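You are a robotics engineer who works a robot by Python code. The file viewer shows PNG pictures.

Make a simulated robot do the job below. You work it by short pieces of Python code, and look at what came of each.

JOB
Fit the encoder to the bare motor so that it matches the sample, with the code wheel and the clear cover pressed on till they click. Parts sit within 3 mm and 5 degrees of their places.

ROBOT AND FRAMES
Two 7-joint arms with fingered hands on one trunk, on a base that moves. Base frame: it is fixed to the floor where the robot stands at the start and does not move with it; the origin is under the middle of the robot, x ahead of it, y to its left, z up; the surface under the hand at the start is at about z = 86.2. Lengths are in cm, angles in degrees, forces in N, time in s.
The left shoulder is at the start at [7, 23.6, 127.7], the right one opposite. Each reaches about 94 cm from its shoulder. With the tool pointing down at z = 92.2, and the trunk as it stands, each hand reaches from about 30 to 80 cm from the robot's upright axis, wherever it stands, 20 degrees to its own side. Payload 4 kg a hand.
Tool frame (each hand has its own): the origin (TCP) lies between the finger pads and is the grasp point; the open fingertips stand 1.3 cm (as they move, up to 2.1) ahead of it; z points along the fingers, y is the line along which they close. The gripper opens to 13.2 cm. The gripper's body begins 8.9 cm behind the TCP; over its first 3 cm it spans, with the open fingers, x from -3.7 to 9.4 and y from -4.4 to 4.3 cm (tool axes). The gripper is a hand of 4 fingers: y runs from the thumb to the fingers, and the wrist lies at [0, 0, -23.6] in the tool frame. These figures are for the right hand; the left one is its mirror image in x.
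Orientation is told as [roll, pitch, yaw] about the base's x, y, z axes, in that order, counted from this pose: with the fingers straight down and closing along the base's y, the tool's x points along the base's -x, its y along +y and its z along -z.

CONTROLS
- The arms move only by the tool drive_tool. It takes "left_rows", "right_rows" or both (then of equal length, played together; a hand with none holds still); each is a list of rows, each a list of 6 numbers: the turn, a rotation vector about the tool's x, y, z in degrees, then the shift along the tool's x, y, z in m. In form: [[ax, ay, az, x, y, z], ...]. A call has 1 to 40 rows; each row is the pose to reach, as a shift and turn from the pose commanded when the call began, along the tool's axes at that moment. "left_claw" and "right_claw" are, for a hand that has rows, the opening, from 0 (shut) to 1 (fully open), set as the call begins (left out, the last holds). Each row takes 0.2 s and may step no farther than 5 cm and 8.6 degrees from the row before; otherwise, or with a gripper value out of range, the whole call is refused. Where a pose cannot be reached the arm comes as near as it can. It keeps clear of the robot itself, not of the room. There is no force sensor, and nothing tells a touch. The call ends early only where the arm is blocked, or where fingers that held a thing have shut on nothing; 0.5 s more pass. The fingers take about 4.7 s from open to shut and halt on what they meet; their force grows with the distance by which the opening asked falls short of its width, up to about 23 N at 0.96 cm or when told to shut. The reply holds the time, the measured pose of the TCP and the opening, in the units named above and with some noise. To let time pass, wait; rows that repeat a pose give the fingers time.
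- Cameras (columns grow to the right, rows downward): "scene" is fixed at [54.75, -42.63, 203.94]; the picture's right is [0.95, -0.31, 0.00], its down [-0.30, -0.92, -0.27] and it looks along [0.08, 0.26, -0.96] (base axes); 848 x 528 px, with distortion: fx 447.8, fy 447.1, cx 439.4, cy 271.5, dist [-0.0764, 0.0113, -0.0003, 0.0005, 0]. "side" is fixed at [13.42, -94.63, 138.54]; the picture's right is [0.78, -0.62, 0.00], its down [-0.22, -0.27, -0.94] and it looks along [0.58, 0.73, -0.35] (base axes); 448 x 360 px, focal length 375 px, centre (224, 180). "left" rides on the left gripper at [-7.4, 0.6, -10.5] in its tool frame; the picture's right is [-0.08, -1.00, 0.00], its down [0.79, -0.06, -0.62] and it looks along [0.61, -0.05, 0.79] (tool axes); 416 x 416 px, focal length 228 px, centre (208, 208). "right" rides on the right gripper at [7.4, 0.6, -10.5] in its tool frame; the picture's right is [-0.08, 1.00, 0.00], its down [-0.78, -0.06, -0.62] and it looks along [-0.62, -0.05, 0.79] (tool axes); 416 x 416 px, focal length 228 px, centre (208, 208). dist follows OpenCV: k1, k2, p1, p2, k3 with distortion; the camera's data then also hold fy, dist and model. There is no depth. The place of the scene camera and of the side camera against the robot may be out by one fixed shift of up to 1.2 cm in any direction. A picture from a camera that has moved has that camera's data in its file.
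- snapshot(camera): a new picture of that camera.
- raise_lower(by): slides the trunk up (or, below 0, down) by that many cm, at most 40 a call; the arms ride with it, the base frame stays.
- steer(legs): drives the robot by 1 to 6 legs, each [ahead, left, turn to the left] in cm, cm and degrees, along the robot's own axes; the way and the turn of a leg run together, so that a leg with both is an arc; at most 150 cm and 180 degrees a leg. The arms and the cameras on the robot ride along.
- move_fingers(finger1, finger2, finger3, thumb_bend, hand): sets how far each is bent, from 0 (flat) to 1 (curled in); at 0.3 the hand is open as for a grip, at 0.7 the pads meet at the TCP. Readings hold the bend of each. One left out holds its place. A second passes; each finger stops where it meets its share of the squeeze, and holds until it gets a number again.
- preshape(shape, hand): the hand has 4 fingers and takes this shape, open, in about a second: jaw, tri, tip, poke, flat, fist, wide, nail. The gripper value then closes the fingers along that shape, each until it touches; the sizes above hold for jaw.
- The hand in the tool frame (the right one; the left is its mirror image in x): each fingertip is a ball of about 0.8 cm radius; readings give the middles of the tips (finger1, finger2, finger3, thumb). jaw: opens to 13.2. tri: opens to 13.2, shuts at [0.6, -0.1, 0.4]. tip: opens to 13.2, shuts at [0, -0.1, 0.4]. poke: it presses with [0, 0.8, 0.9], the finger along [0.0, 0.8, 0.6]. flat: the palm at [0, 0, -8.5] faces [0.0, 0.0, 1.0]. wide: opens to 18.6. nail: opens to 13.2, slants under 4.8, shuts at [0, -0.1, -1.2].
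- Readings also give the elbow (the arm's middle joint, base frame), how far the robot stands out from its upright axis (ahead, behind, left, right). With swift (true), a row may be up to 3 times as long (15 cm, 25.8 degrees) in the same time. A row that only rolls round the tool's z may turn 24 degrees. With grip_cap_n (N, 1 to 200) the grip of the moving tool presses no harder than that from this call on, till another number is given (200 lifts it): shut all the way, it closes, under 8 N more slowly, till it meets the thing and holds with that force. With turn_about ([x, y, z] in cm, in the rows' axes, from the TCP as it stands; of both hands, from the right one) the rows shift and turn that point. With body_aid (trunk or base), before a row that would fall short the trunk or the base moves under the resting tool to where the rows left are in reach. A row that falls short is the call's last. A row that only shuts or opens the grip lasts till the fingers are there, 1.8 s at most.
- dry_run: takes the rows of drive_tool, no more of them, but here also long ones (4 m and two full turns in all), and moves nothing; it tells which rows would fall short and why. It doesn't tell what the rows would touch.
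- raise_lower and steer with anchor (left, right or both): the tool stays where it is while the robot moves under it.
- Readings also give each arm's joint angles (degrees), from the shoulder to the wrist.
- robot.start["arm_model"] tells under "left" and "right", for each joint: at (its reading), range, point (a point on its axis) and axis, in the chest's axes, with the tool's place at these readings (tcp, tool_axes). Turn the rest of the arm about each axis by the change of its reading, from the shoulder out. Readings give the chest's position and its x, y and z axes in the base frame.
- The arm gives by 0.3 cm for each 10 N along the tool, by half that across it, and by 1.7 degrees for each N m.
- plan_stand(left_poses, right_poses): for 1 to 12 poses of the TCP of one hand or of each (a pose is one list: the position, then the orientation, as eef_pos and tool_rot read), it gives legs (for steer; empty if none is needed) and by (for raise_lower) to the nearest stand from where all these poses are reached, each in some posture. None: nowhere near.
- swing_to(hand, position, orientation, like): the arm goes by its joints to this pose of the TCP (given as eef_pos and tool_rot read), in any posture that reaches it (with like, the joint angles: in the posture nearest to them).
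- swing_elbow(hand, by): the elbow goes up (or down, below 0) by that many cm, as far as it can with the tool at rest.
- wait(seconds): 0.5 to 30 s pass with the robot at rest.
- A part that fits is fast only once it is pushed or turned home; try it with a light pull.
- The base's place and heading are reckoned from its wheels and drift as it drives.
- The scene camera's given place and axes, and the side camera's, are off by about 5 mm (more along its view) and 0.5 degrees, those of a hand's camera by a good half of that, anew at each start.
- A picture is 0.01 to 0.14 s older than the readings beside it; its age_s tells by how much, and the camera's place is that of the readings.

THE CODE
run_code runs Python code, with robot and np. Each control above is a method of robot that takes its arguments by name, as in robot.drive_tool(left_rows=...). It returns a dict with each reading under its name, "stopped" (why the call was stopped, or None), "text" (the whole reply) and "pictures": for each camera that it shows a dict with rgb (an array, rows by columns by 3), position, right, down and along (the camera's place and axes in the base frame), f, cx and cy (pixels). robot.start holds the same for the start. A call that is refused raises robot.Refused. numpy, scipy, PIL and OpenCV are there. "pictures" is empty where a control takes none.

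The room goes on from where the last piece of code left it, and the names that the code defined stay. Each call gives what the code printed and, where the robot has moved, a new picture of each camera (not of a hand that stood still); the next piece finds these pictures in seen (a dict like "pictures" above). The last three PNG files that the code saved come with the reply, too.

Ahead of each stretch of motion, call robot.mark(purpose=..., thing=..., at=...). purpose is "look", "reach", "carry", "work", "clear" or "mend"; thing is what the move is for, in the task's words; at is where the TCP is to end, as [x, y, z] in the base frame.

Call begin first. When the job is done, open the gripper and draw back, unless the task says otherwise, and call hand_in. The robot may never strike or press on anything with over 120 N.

Request:
begin()

```text
The code runs in /workdir/runs/start0.
time_s: 0.0
left_eef_pos: [56.76, 10.92, 117.16]
left_tool_rot: [0.0, 0.1, 0.0]
left_opening: 13.19
left_shape: jaw
left_bend: [0.3, 0.3, 0.3, 0.3]
left_fingertips: [[-2.29, 7.39, 0.53], [0.09, 7.38, 0.5], [2.25, 7.43, 0.52], [-0.03, -7.6, 0.38]]
left_joint angles: [128.3, 16.4, -114.2, 82.8, -83.7, 37.5, -119.5]
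left_elbow: [34.81, 30.69, 147.84]
right_eef_pos: [46.06, -15.16, 118.11]
right_tool_rot: [-0.1, 0.0, 0.0]
right_opening: 13.21
right_shape: jaw
right_bend: [0.3, 0.3, 0.3, 0.3]
right_fingertips: [[2.35, 7.42, 0.5], [-0.04, 7.46, 0.39], [-2.27, 7.45, 0.53], [0.03, -7.45, 0.35]]
right_joint angles: [134.9, 32.3, -108.1, 111.3, -83.7, 37.2, 75.0]
right_elbow: [29.53, -39.48, 148.87]
trunk travel left (down, up): [-75.6, 18.4]
robot x, y, heading: [-0.14, 0.02, -0.2]
stands out: [66.8, 28.8, 38.6, 46.9]
chest position: [0.41, 0.01, 127.55]
chest axes: [[1.0, 0.0, -0.0037], [0.0, 1.0, 0.0003], [0.0037, -0.0003, 1.0]]
at 0 s; pictures: scene, right, left, side
```

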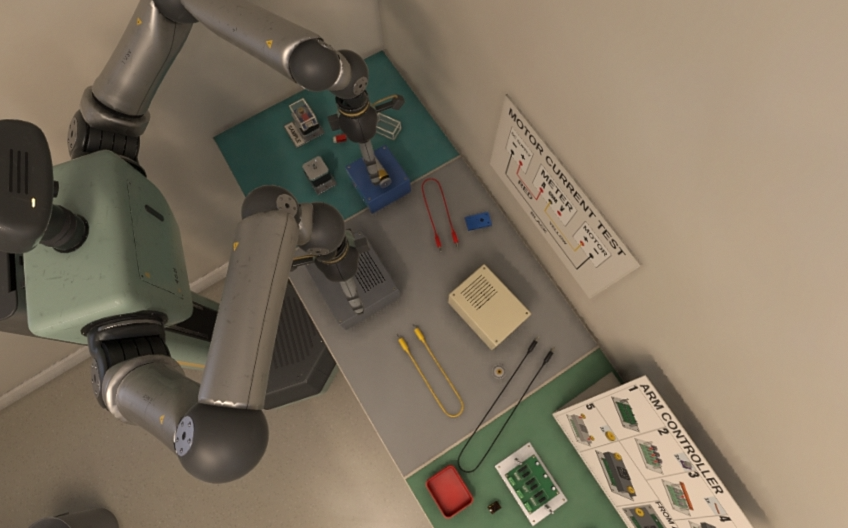

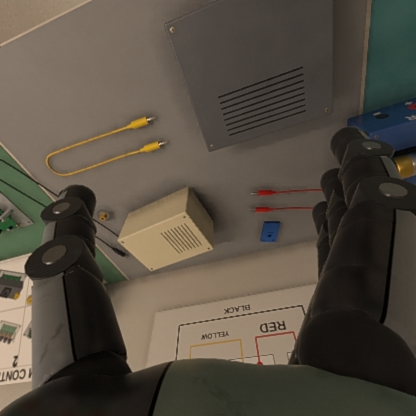

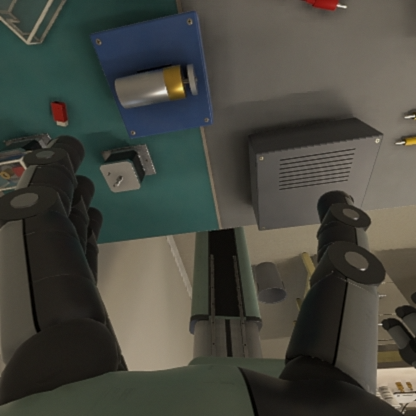

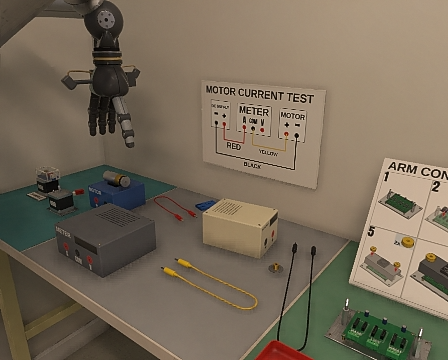

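```python
from PIL import Image
import cv2
P=robot.start['pictures']
for k,v in P.items():
    print(k,{a:(b if a!='rgb' else b.shape) for a,b in v.items()})
def crop(p,box,s,name):
    im=Image.fromarray(p['rgb'] if isinstance(p,dict) else p).crop(box)
    im=im.resize((int(im.width*s),int(im.height*s)),Image.BICUBIC); im.save(name)
crop(P['scene'],(240,60,440,220),6,'a.png')
crop(P['left'],(0,0,220,240),5,'b.png')
crop(P['side'],(10,150,160,240),8,'c.png')
print(robot.start['arm_model'])
```

```text
scene {'position': array([ 54.75, -42.63, 203.94]), 'right': array([ 0.9516, -0.3072,  0.    ]), 'down': array([-0.2954, -0.9151, -0.2744]), 'along': array([ 0.0843,  0.2611, -0.9616]), 'f': 447.8, 'cx': 439.4, 'cy': 271.5, 'fy': 447.1, 'dist': array([-0.0764,  0.0113, -0.0003,  0.0005,  0.    ]), 'model': 'radial', 'age_s': 0.094, 'rgb': (528, 848, 3)}
right {'position': array([ 38.71, -14.5 , 128.84]), 'right': array([ 7.74e-02,  9.97e-01, -1.00e-04]), 'down': array([ 0.7852, -0.0609,  0.6163]), 'along': array([ 0.6145, -0.0477, -0.7876]), 'f': 227.8, 'cx': 208.0, 'cy': 208.0, 'age_s': 0.039, 'rgb': (416, 416, 3)}
left {'position': array([ 64.26,  11.35, 127.69]), 'right': array([ 7.80e-02, -9.97e-01, -8.00e-04]), 'down': array([-0.7836, -0.0617,  0.6181]), 'along': array([-0.6163, -0.0476, -0.786 ]), 'f': 227.8, 'cx': 208.0, 'cy': 208.0, 'age_s': 0.044, 'rgb': (416, 416, 3)}
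side {'position': array([ 13.42, -94.63, 138.54]), 'right': array([ 0.782 , -0.6233,  0.    ]), 'down': array([-0.2164, -0.2714, -0.9378]), 'along': array([ 0.5845,  0.7334, -0.3471]), 'f': 375.0, 'cx': 224.0, 'cy': 180.0, 'age_s': 0.111, 'rgb': (360, 448, 3)}
{'left': {'at': [128.31, 16.43, -114.22, 82.77, -83.7, 37.47, -119.5], 'range': [[-66.0, 170.0], [-23.0, 147.0], [-147.0, 147.0], [2.0, 144.0], [-84.0, 84.0], [-115.0, 115.0], [-172.0, 172.0]], 'point': [[6.53, 16.27, 0.05], [6.53, 23.59, 0.04], [14.35, 26.54, 6.27], [34.03, 30.68, 20.29], [51.55, 8.59, 19.87], [55.74, 10.94, 13.67], [55.78, 10.94, 8.17]], 'axis': [[0.0, -1.0, 0.0003], [-0.6228, 0.0002, 0.7824], [-0.7504, -0.2831, -0.5973], [0.4772, 0.3933, -0.7859], [-0.6869, -0.391, -0.6127], [-0.4925, 0.8703, -0.0032], [-0.0064, 0.0001, 1.0]], 'slides': [False, False, False, False, False, False, False], 'tcp': [55.89, 10.94, -9.97], 'tool_axes': [[-1.0, 0.0, -0.0064], [0.0, 1.0, -0.0001], [0.0064, -0.0001, -1.0]]}, 'right': {'at': [134.93, 32.28, -108.06, 111.29, -83.69, 37.2, 75.03], 'range': [[-66.0, 170.0], [-23.0, 147.0], [-147.0, 147.0], [2.0, 144.0], [-84.0, 84.0], [-115.0, 115.0], [-172.0, 172.0]], 'point': [[6.53, -16.19, 0.06], [6.53, -23.51, 0.06], [12.74, -29.08, 6.31], [29.06, -39.53, 21.32], [40.48, -13.76, 20.82], [45.1, -15.0, 14.6], [45.14, -15.0, 9.1]], 'axis': [[0.0, -1.0, 0.0003], [0.7089, -0.0002, -0.7054], [0.5963, -0.5339, 0.5994], [-0.5571, 0.2623, 0.7879], [0.7655, -0.2056, 0.6097], [0.2587, 0.9659, 0.0008], [0.0065, -0.0009, -1.0]], 'slides': [False, False, False, False, False, False, False], 'tcp': [45.26, -15.02, -9.03], 'tool_axes': [[-1.0, 0.0005, -0.0065], [0.0005, 1.0, -0.0008], [0.0065, -0.0009, -1.0]]}}
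at 0 s; pictures: a.png, b.png, c.png
```

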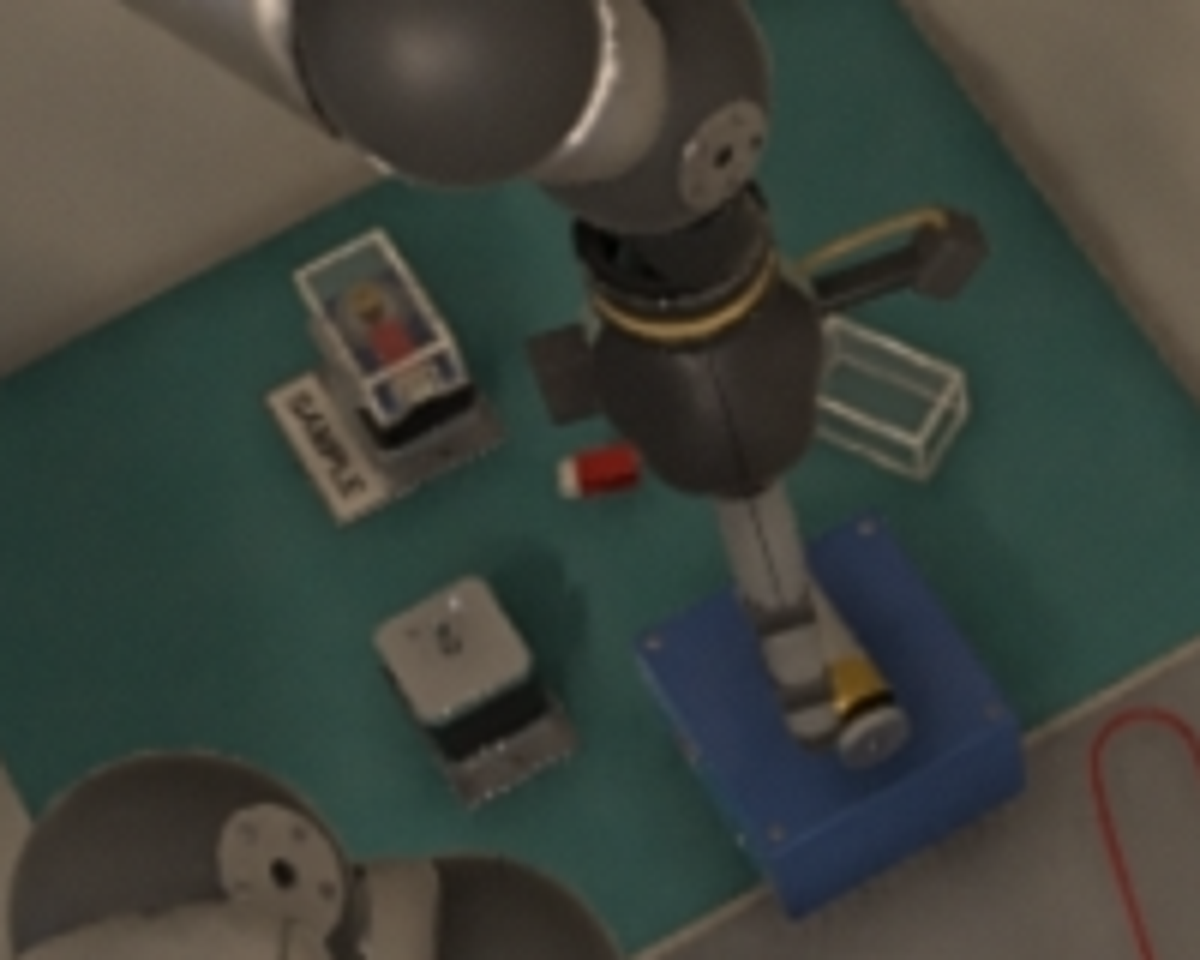

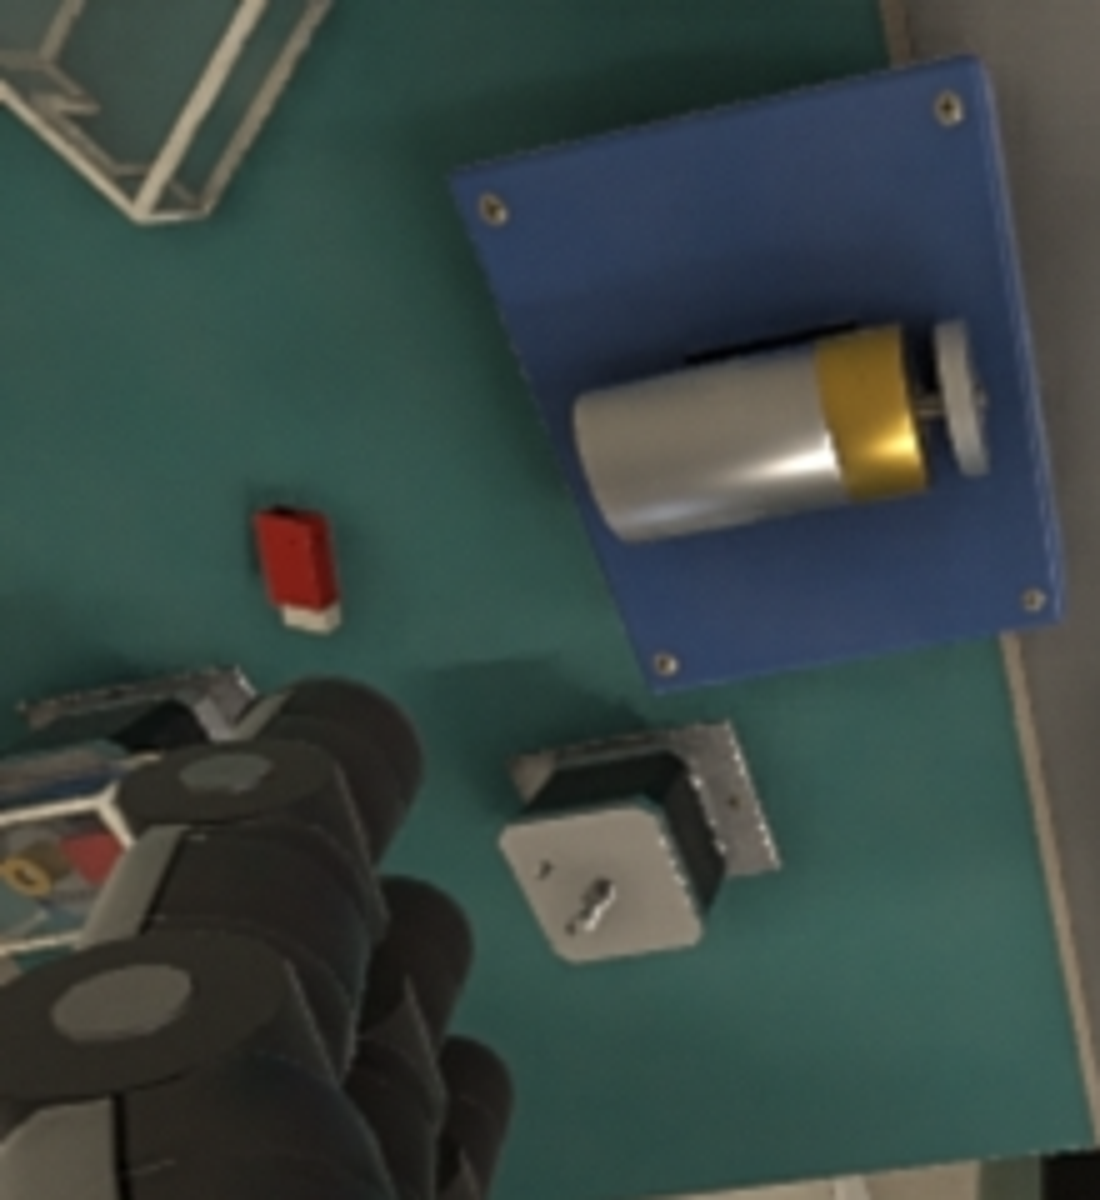

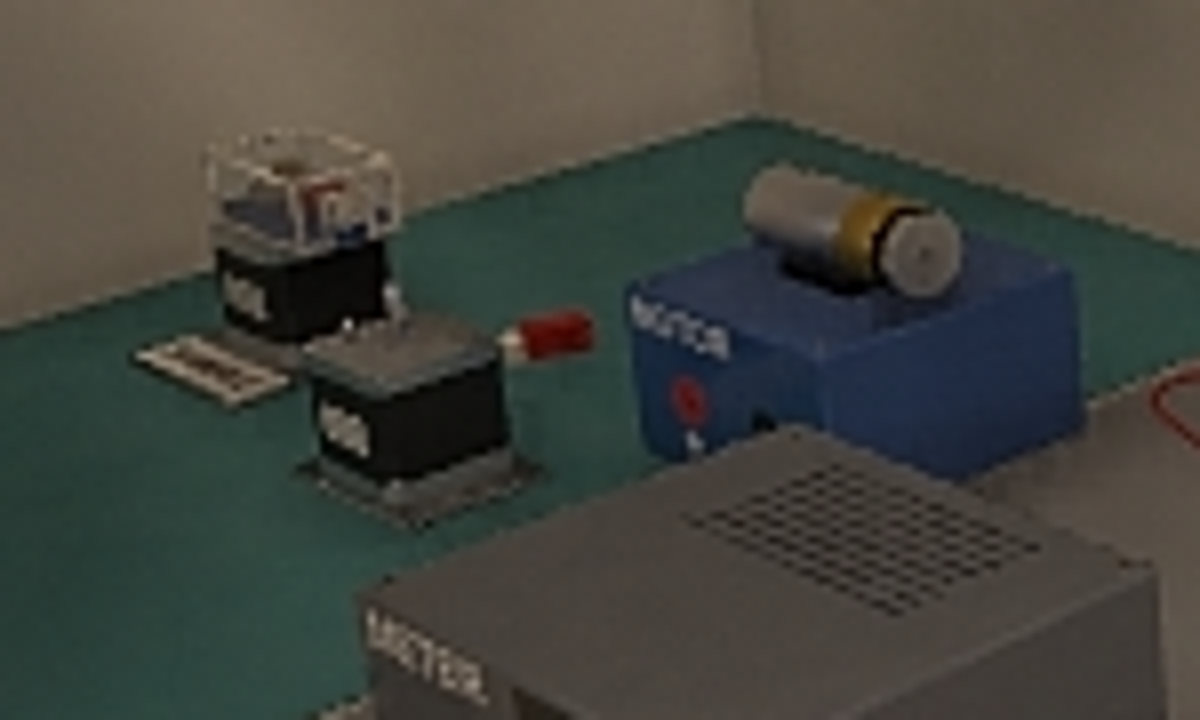

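```python
def snap(cam,n=1):
    ims=[]
    for i in range(n):
        r=robot.snapshot(camera=cam)
        p=r['pictures'][cam]; ims.append(p['rgb'].astype(float))
    q=dict(p); q['rgb']=np.clip(np.mean(ims,0)+.5,0,255).astype(np.uint8); q['F']=np.mean(ims,0); q['r']=r
    return q
def crop(p,box,s,name,g=1.0):
    a=p['F'] if 'F' in p else p['rgb'].astype(float)
    a=a[box[1]:box[3],box[0]:box[2]]*g
    a=cv2.resize(a,None,fx=s,fy=s,interpolation=cv2.INTER_CUBIC)
    a=np.clip(a,0,255).astype(np.uint8)
    if name: Image.fromarray(a).save(name)
    return a
S0=snap('scene',8); R0=snap('right',8); L0=snap('left',8); D0=snap('side',8)
print(S0['r']['text'])
a=crop(S0,(455,200,505,245),12,None,1.5); b=crop(S0,(475,350,525,395),12,None,1.5)
c=crop(R0,(245,208,295,253),12,None,1.5); d=crop(R0,(80,193,130,238),12,None,1.5)
Image.fromarray(np.vstack([np.hstack([a,b]),np.hstack([c,d])])).save('a.png')
a=crop(D0,(185,185,235,230),12,None,1.5); b=crop(D0,(250,245,300,290),12,None,1.5)
c=crop(D0,(25,158,75,203),12,None,1.7); d=crop(S0,(280,95,330,140),12,None,1.5)
Image.fromarray(np.vstack([np.hstack([a,b]),np.hstack([c,d])])).save('b.png')
crop(S0,(200,30,700,528),2.4,'c.png',1.4)
```

```text
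taken
at 0 s; pictures: a.png, b.png, c.png
```

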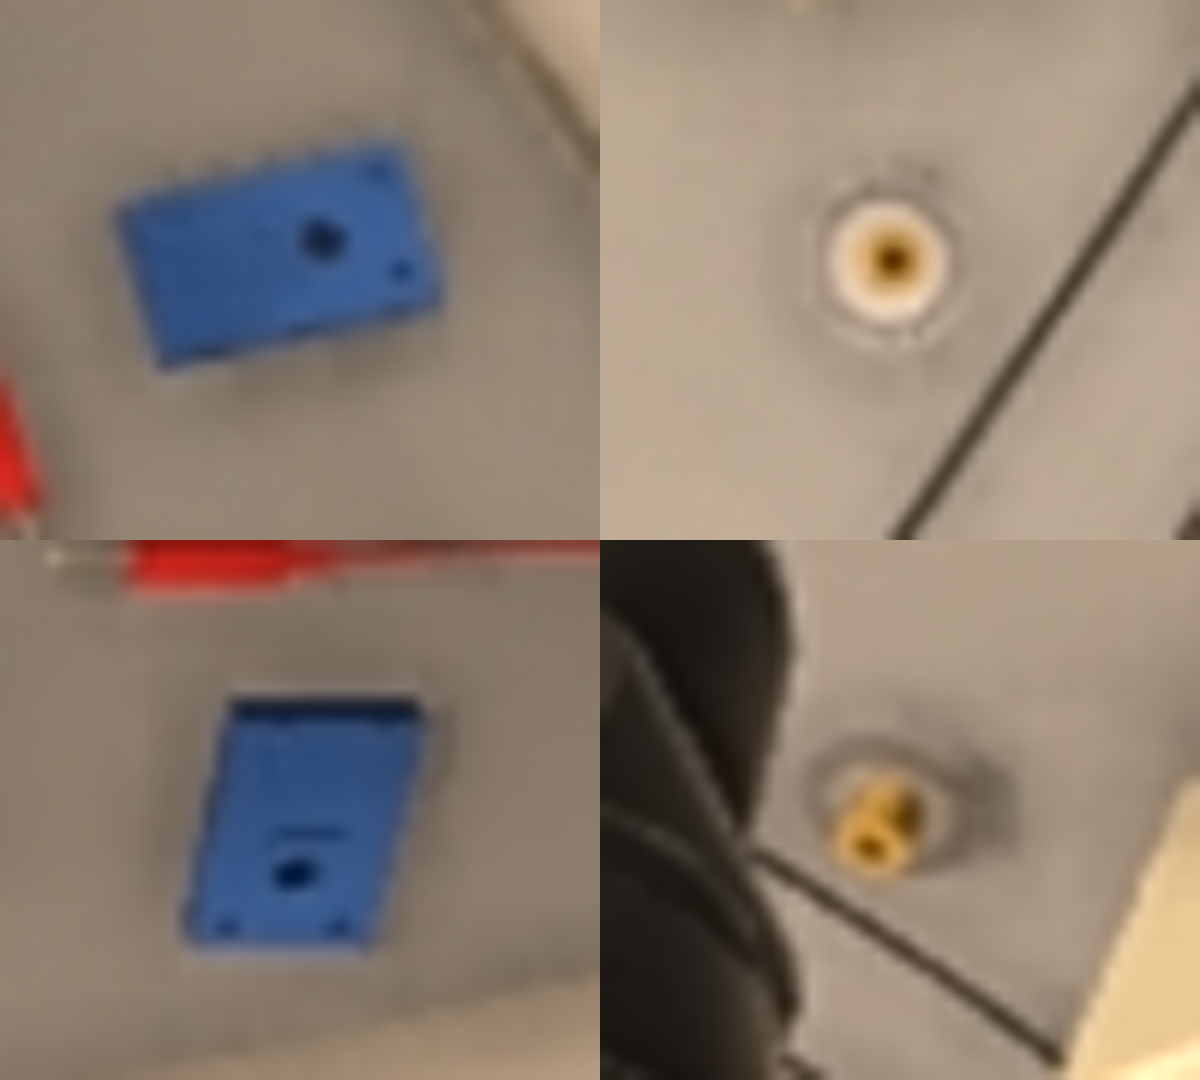

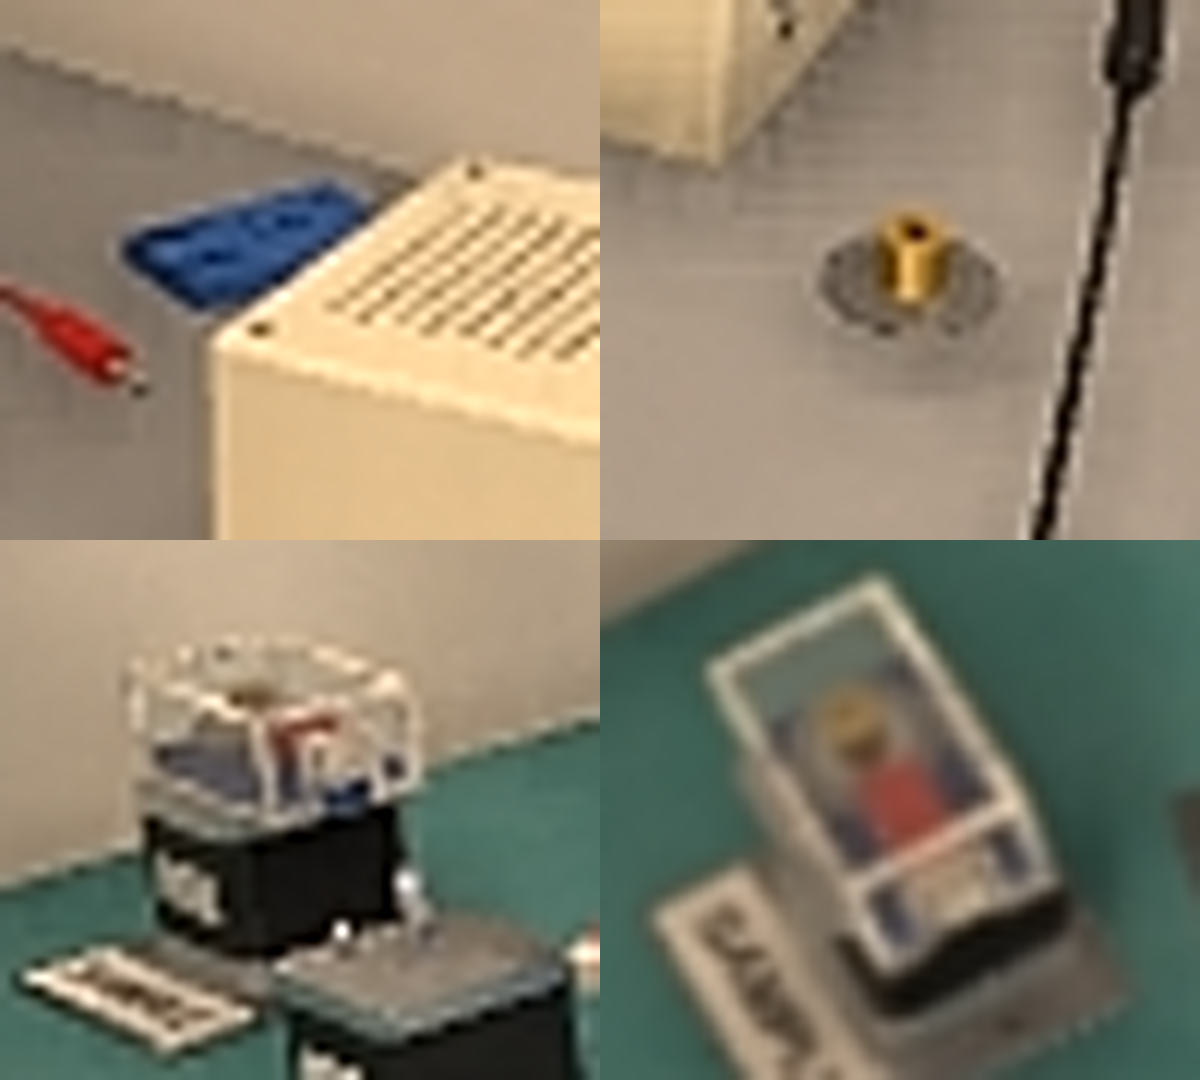

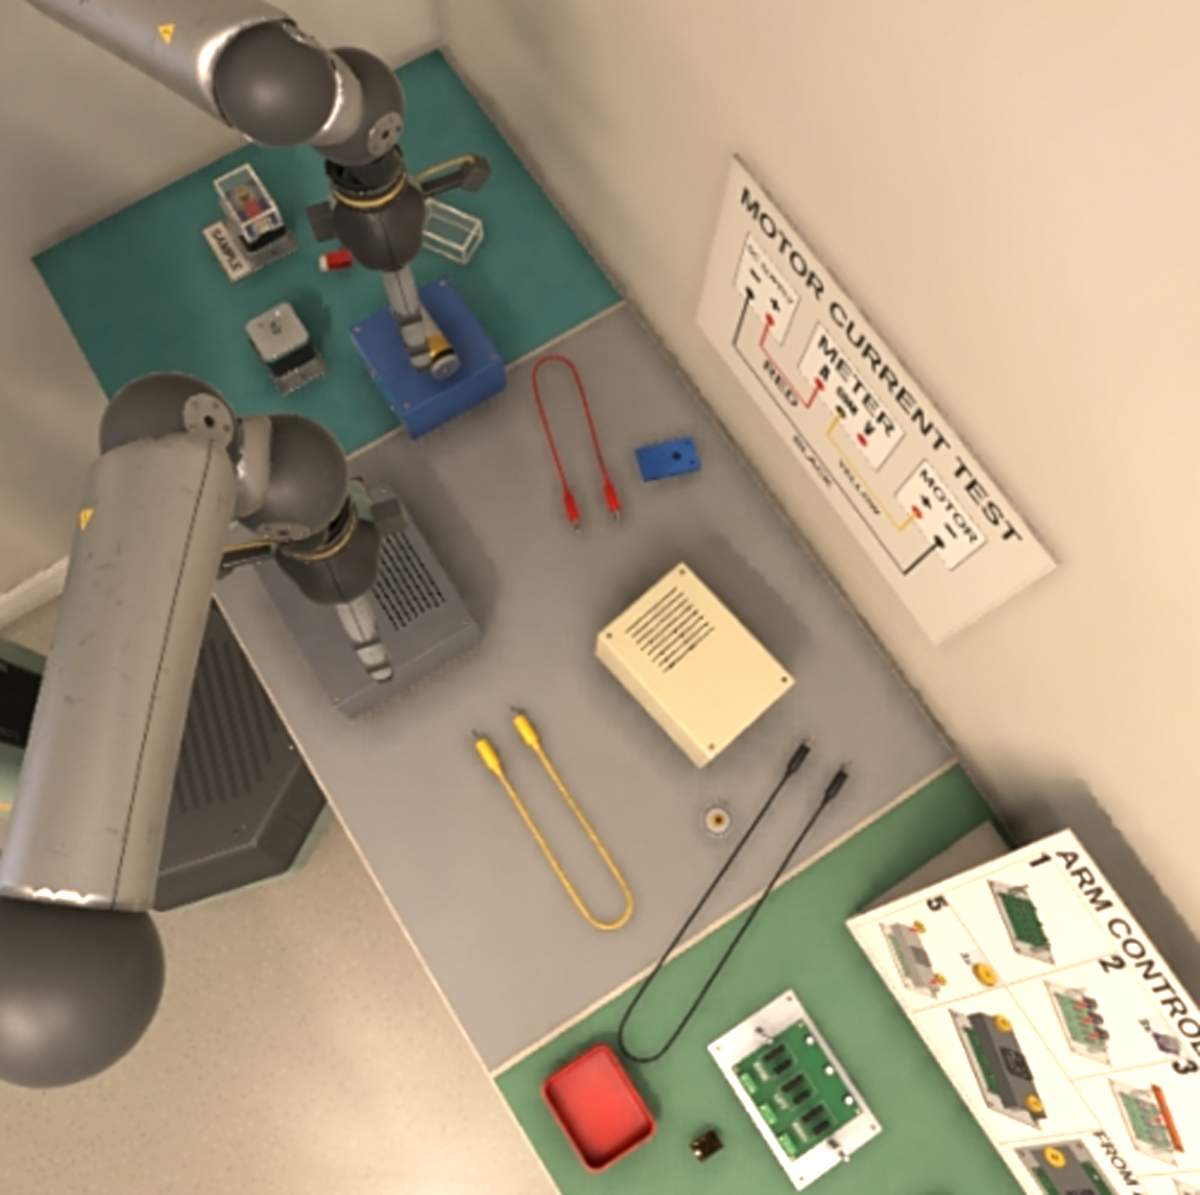

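```python
from scipy.spatial.transform import Rotation as Rot
from scipy.optimize import least_squares
np.set_printoptions(precision=3,suppress=True,linewidth=160)
def camR(p):
    R=np.array([p['right'],p['down'],p['along']],float)
    u,s,vt=np.linalg.svd(R); return u@vt
def proj(p,X):
    X=np.asarray(X,float); c=(X-p['position'])@camR(p).T
    x=c[...,0]/c[...,2]; y=c[...,1]/c[...,2]
    if 'dist' in p:
        k1,k2,p1,p2,k3=p['dist']; r2=x*x+y*y; k=1+k1*r2+k2*r2**2+k3*r2**3
        x,y=x*k+2*p1*x*y+p2*(r2+2*x*x), y*k+p1*(r2+2*y*y)+2*p2*x*y
    return np.stack([p['f']*x+p['cx'],p.get('fy',p['f'])*y+p['cy']],-1)
def ray(p,uv):
    x=(uv[0]-p['cx'])/p['f']; y=(uv[1]-p['cy'])/p.get('fy',p['f'])
    if 'dist' in p:
        x,y=cv2.undistortPoints(np.array([[[x,y]]],float),np.eye(3),np.array(p['dist'],float))[0,0]
    d=camR(p).T@np.array([x,y,1.]); return d/np.linalg.norm(d)
def onz(p,uv,z):
    d=ray(p,uv); return p['position']+d*(z-p['position'][2])/d[2]
def tri(obs):
    A=np.zeros((3,3)); b=np.zeros(3)
    for p,uv in obs:
        d=ray(p,uv); M=np.eye(3)-np.outer(d,d); A+=M; b+=M@p['position']
    X=np.linalg.solve(A,b)
    return X,[proj(p,X)-np.array(uv) for p,uv in obs]
def ortho(p,c,half,z,res,name=None,g=1.4,grid=1.0):
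    # picture: up = +x, left = +y
    n=int(2*half*res); t=(np.arange(n)+.5)/res
    Y,X=np.meshgrid(c[1]+half-t,c[0]+half-t)
    uv=proj(p,np.stack([X,Y,np.full_like(X,z)],-1)).astype(np.float32)-.5
    a=cv2.remap((p['F'] if 'F' in p else p['rgb']).astype(np.float32),uv[...,0],uv[...,1],cv2.INTER_CUBIC)
    a=np.ascontiguousarray(np.clip(a*g,0,255).astype(np.uint8))
    if grid:
        for x in np.arange(np.ceil((c[0]-half)/grid)*grid,c[0]+half,grid):
            r=int((c[0]+half-x)*res); cv2.putText(a,'%g'%x,(0,r+4),0,.45,(255,255,0),1)
            for y in np.arange(np.ceil((c[1]-half)/grid)*grid,c[1]+half,grid):
                cc=int((c[1]+half-y)*res); cv2.circle(a,(cc,r),1,(255,255,0),-1); cv2.putText(a,'%g'%y,(cc-10,12),0,.45,(255,255,0),1)
    if name: Image.fromarray(a).save(name)
    return a
ortho(S0,(58,-5),50,86.2,12,'a.png',grid=5)
print('wheel top',tri([(S0,(475+292/12,350+260/12)),(R0,(80+270/12,193+307/12)),(D0,(250+312/12,245+230/12))]))
print('plate hole',tri([(S0,(455+323/12,200+241/12)),(R0,(245+295/12,208+334/12)),(D0,(185+290/12,185+215/12))]))
print('shaft top',tri([(S0,(240+445/6,60+630/6)),(L0,(588/5,915/5)),(D0,(25+405/12,158+340/12))]))
print('motor corner',tri([(S0,(240+425/6,60+722/6)),(L0,(700/5,945/5)),(D0,(10+388/8,150+385/8))]))
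print('sensor',tri([(S0,(240+605/6,60+465/6)),(L0,(292/5,560/5)),(D0,(10+555/8,150+322/8))]))
print('sample hub',tri([(S0,(280+245/12,95+170/12)),(L0,(25/5,875/5)),(D0,(25+250/12,158+152/12))]))
ortho(L0,(50,24),16,86.2,36,'b.png',grid=2)
```

```text
wheel top (array([ 71.367, -41.533,  88.393]), [array([1.19 , 1.508]), array([ 0.94 , -0.475]), array([-1.197, -0.706])])
plate hole (array([80.962, -1.468, 87.887]), [array([1.638, 2.785]), array([2.752, 0.42 ]), array([-0.857, -0.176])])
shaft top (array([41.656, 25.84 , 94.774]), [array([3.296, 1.649]), array([-3.848,  4.451]), array([-0.326,  0.655])])
motor corner (array([39.681, 22.598, 92.617]), [array([4.376, 2.068]), array([-2.763,  2.18 ]), array([-2.481, -0.32 ])])
sensor (array([50.66 , 36.384, 87.973]), [array([3.868, 2.089]), array([-4.525,  4.431]), array([-0.871,  0.29 ])])
sample hub (array([42.117, 44.353, 95.038]), [array([4.048, 2.338]), array([-5.857,  3.605]), array([-1.715,  0.548])])
at 0 s; pictures: a.png, b.png
```

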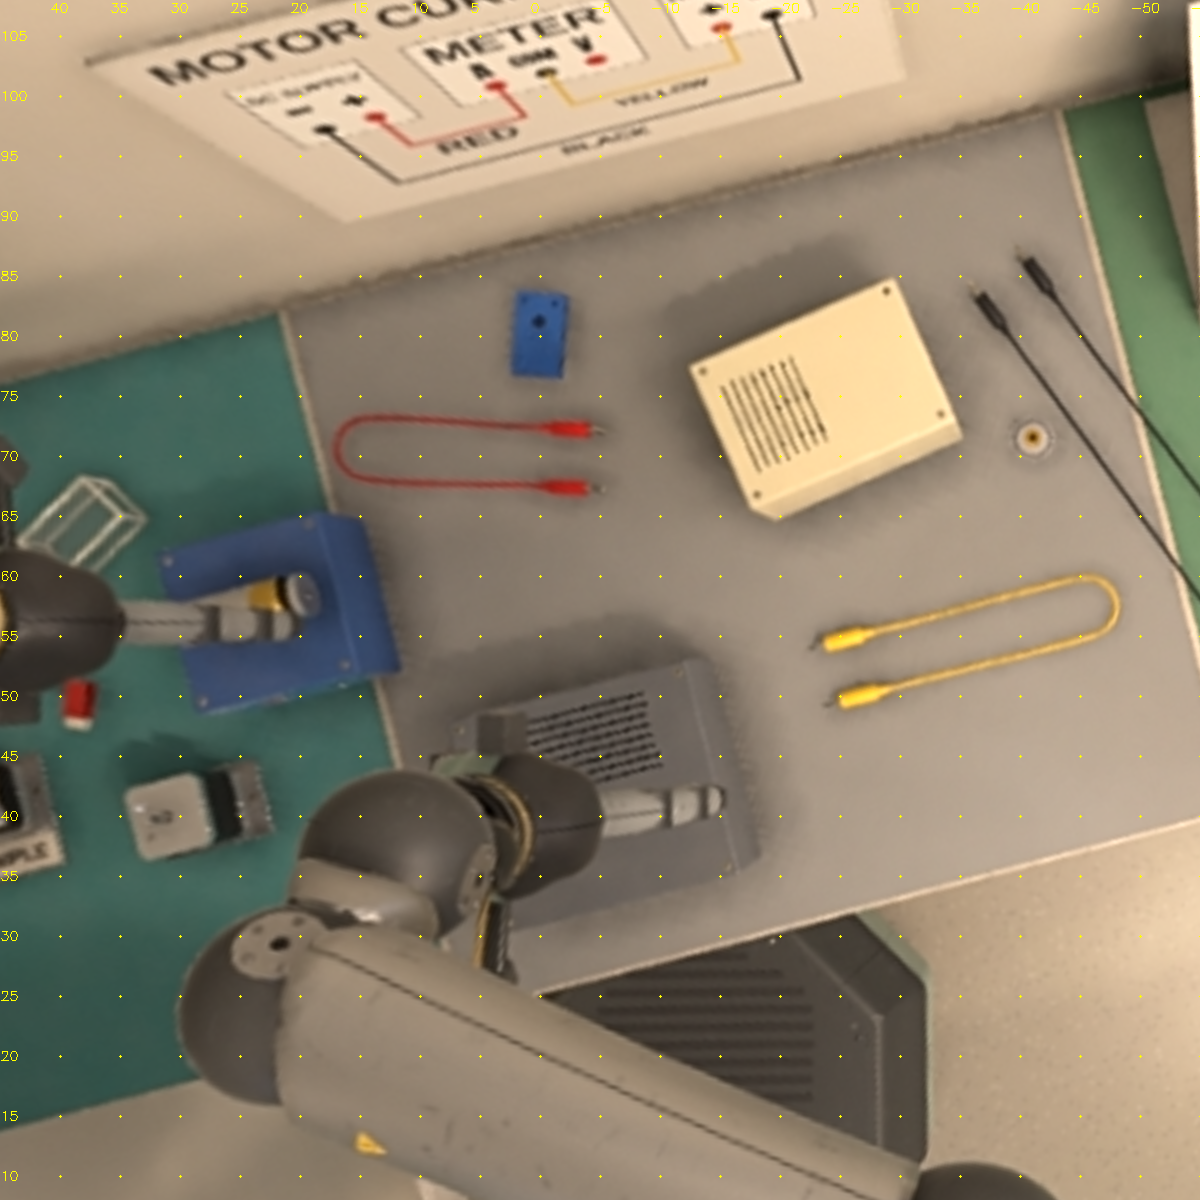

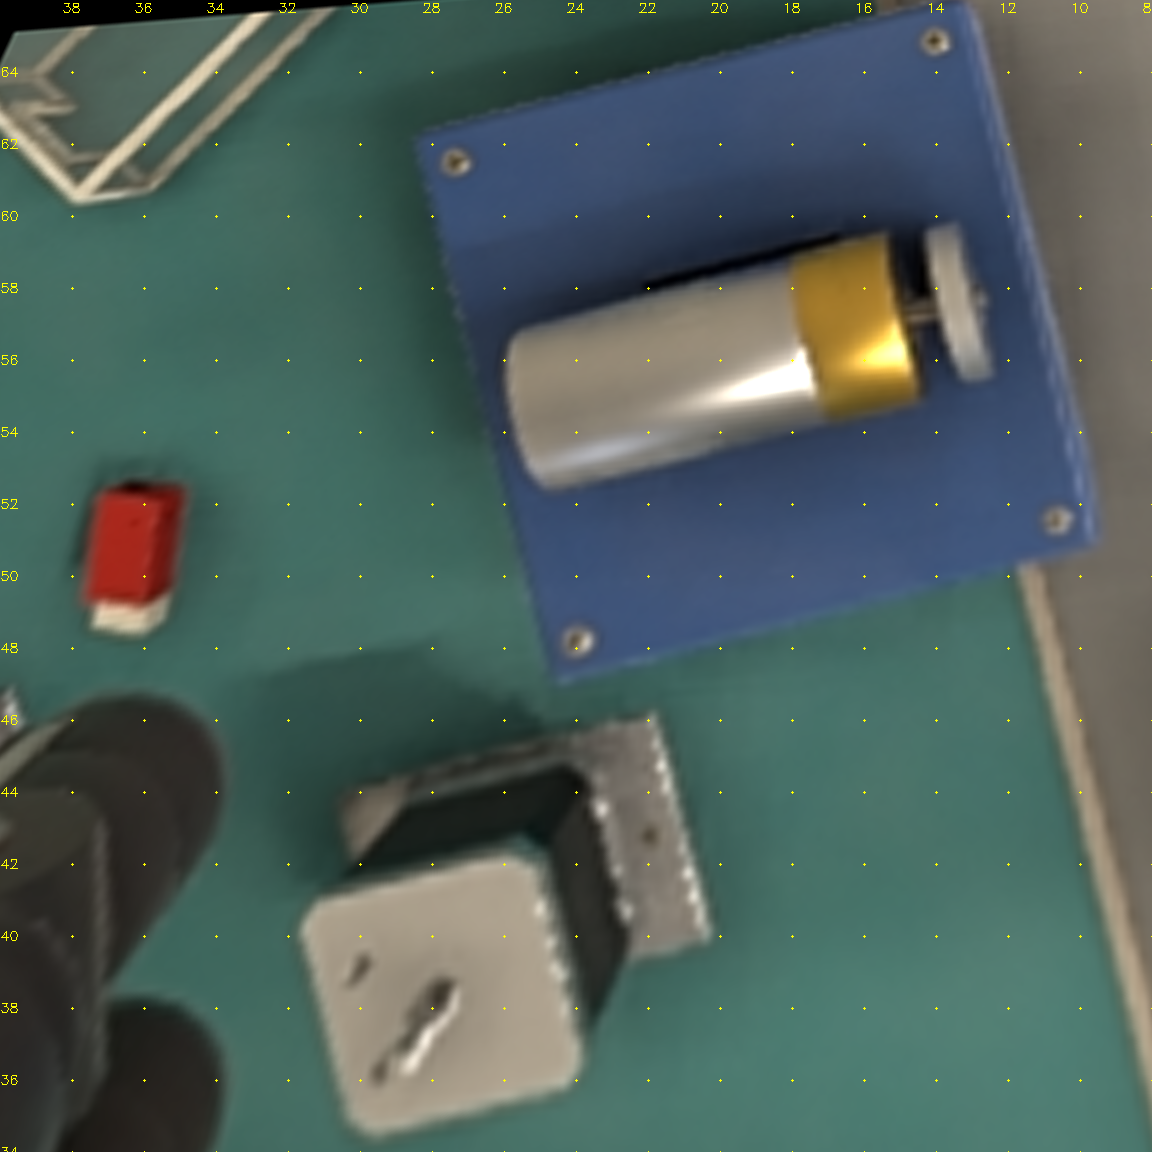

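```python
crop(D0,(0,0,448,360),2.7,'a.png',1.6)
crop(L0,(0,0,416,416),2.7,'b.png',1.6)
crop(S0,(0,0,450,528),2.3,'c.png',1.6)
for n,uv,z in [('tableFL',(214,137),86.2),('tableBL',(383,50),86.2),('chest front',(190,300),115),('chest front',(190,300),100),('chest front',(155,185),100),('base',(335,365),20),('base',(320,392),20),('base',(320,392),5)]:
    print(n,onz(S0,uv,z))
print(robot.plan_stand(right_poses=[[80,-1,87.5,0,0,-3],[71.4,-41.5,88,0,0,0],[41.6,25,94,0,0,104.5],[41.6,25,102,0,0,104.5]],left_poses=[[50.6,36,88,0,0,-7],[41.6,24,95,0,0,104.5],[63.5,35,88,0,0,-45]]))
print({k:v for k,v in robot.start.items() if k not in('pictures','arm_model')})
```

```text
tableFL [12.225 51.731 86.2  ]
tableBL [70.655 66.54  86.2  ]
chest front [ 11.297  -8.429 115.   ]
chest front [  3.968  -2.661 100.   ]
chest front [ -0.568  31.467 100.   ]
base [ 18.367 -17.297  20.   ]
base [  9.85  -25.864  20.   ]
base [  6.188 -24.496   5.   ]
{'stopped': None, 'text': 'legs: [[15.0, 7.5, 0.0], [0.0, 0.0, 15.0]]\nby: 0.0', 'legs': [[15.0, 7.5, 0.0], [0.0, 0.0, 15.0]], 'by': 0.0, 'pictures': {}}
{'stopped': None, 'text': 'time_s: 0.0\nleft_eef_pos: [56.76, 10.92, 117.16]\nleft_tool_rot: [0.0, 0.1, 0.0]\nleft_opening: 13.19\nleft_shape: jaw\nleft_bend: [0.3, 0.3, 0.3, 0.3]\nleft_fingertips: [[-2.29, 7.39, 0.53], [0.09, 7.38, 0.5], [2.25, 7.43, 0.52], [-0.03, -7.6, 0.38]]\nleft_joint angles: [128.3, 16.4, -114.2, 82.8, -83.7, 37.5, -119.5]\nleft_elbow: [34.81, 30.69, 147.84]\nright_eef_pos: [46.06, -15.16, 118.11]\nright_tool_rot: [-0.1, 0.0, 0.0]\nright_opening: 13.21\nright_shape: jaw\nright_bend: [0.3, 0.3, 0.3, 0.3]\nright_fingertips: [[2.35, 7.42, 0.5], [-0.04, 7.46, 0.39], [-2.27, 7.45, 0.53], [0.03, -7.45, 0.35]]\nright_joint angles: [134.9, 32.3, -108.1, 111.3, -83.7, 37.2, 75.0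]\nright_elbow: [29.53, -39.48, 148.87]\ntrunk travel left (down, up): [-75.6, 18.4]\nrobot x, y, heading: [-0.14, 0.02, -0.2]\nstands out: [66.8, 28.8, 38.6, 46.9]\nchest position: [0.41, 0.01, 127.55]\nchest axes: [[1.0, 0.0, -0.0037], [0.0, 1.0, 0.0003], [0.0037, -0.0003, 1.0]]', 'time_s': 0.0, 'left_eef_pos': [56.76, 10.92, 117.16], 'left_tool_rot': [0.0, 0.1, 0.0], 'left_opening': 13.19, 'left_shape': 'jaw', 'left_bend': [0.3, 0.3, 0.3, 0.3], 'left_fingertips': [[-2.29, 7.39, 0.53], [0.09, 7.38, 0.5], [2.25, 7.43, 0.52], [-0.03, -7.6, 0.38]], 'left_joint angles': [128.3, 16.4, -114.2, 82.8, -83.7, 37.5, -119.5], 'left_elbow': [34.81, 30.69, 147.84], 'right_eef_pos': [46.06, -15.16, 118.11], 'right_tool_rot': [-0.1, 0.0, 0.0], 'right_opening': 13.21, 'right_shape': 'jaw', 'right_bend': [0.3, 0.3, 0.3, 0.3], 'right_fingertips': [[2.35, 7.42, 0.5], [-0.04, 7.46, 0.39], [-2.27, 7.45, 0.53], [0.03, -7.45, 0.35]], 'right_joint angles': [134.9, 32.3, -108.1, 111.3, -83.7, 37.2, 75.0], 'right_elbow': [29.53, -39.48, 148.87], 'trunk travel left (down, up)': [-75.6, 18.4], 'robot x, y, heading': [-0.14, 0.02, -0.2], 'stands out': [66.8, 28.8, 38.6, 46.9], 'chest position': [0.41, 0.01, 127.55], 'chest axes': [[1.0, 0.0, -0.0037], [0.0, 1.0, 0.0003], [0.0037, -0.0003, 1.0]]}
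at 0 s; pictures: scene, side, a.png, b.png, c.png
```

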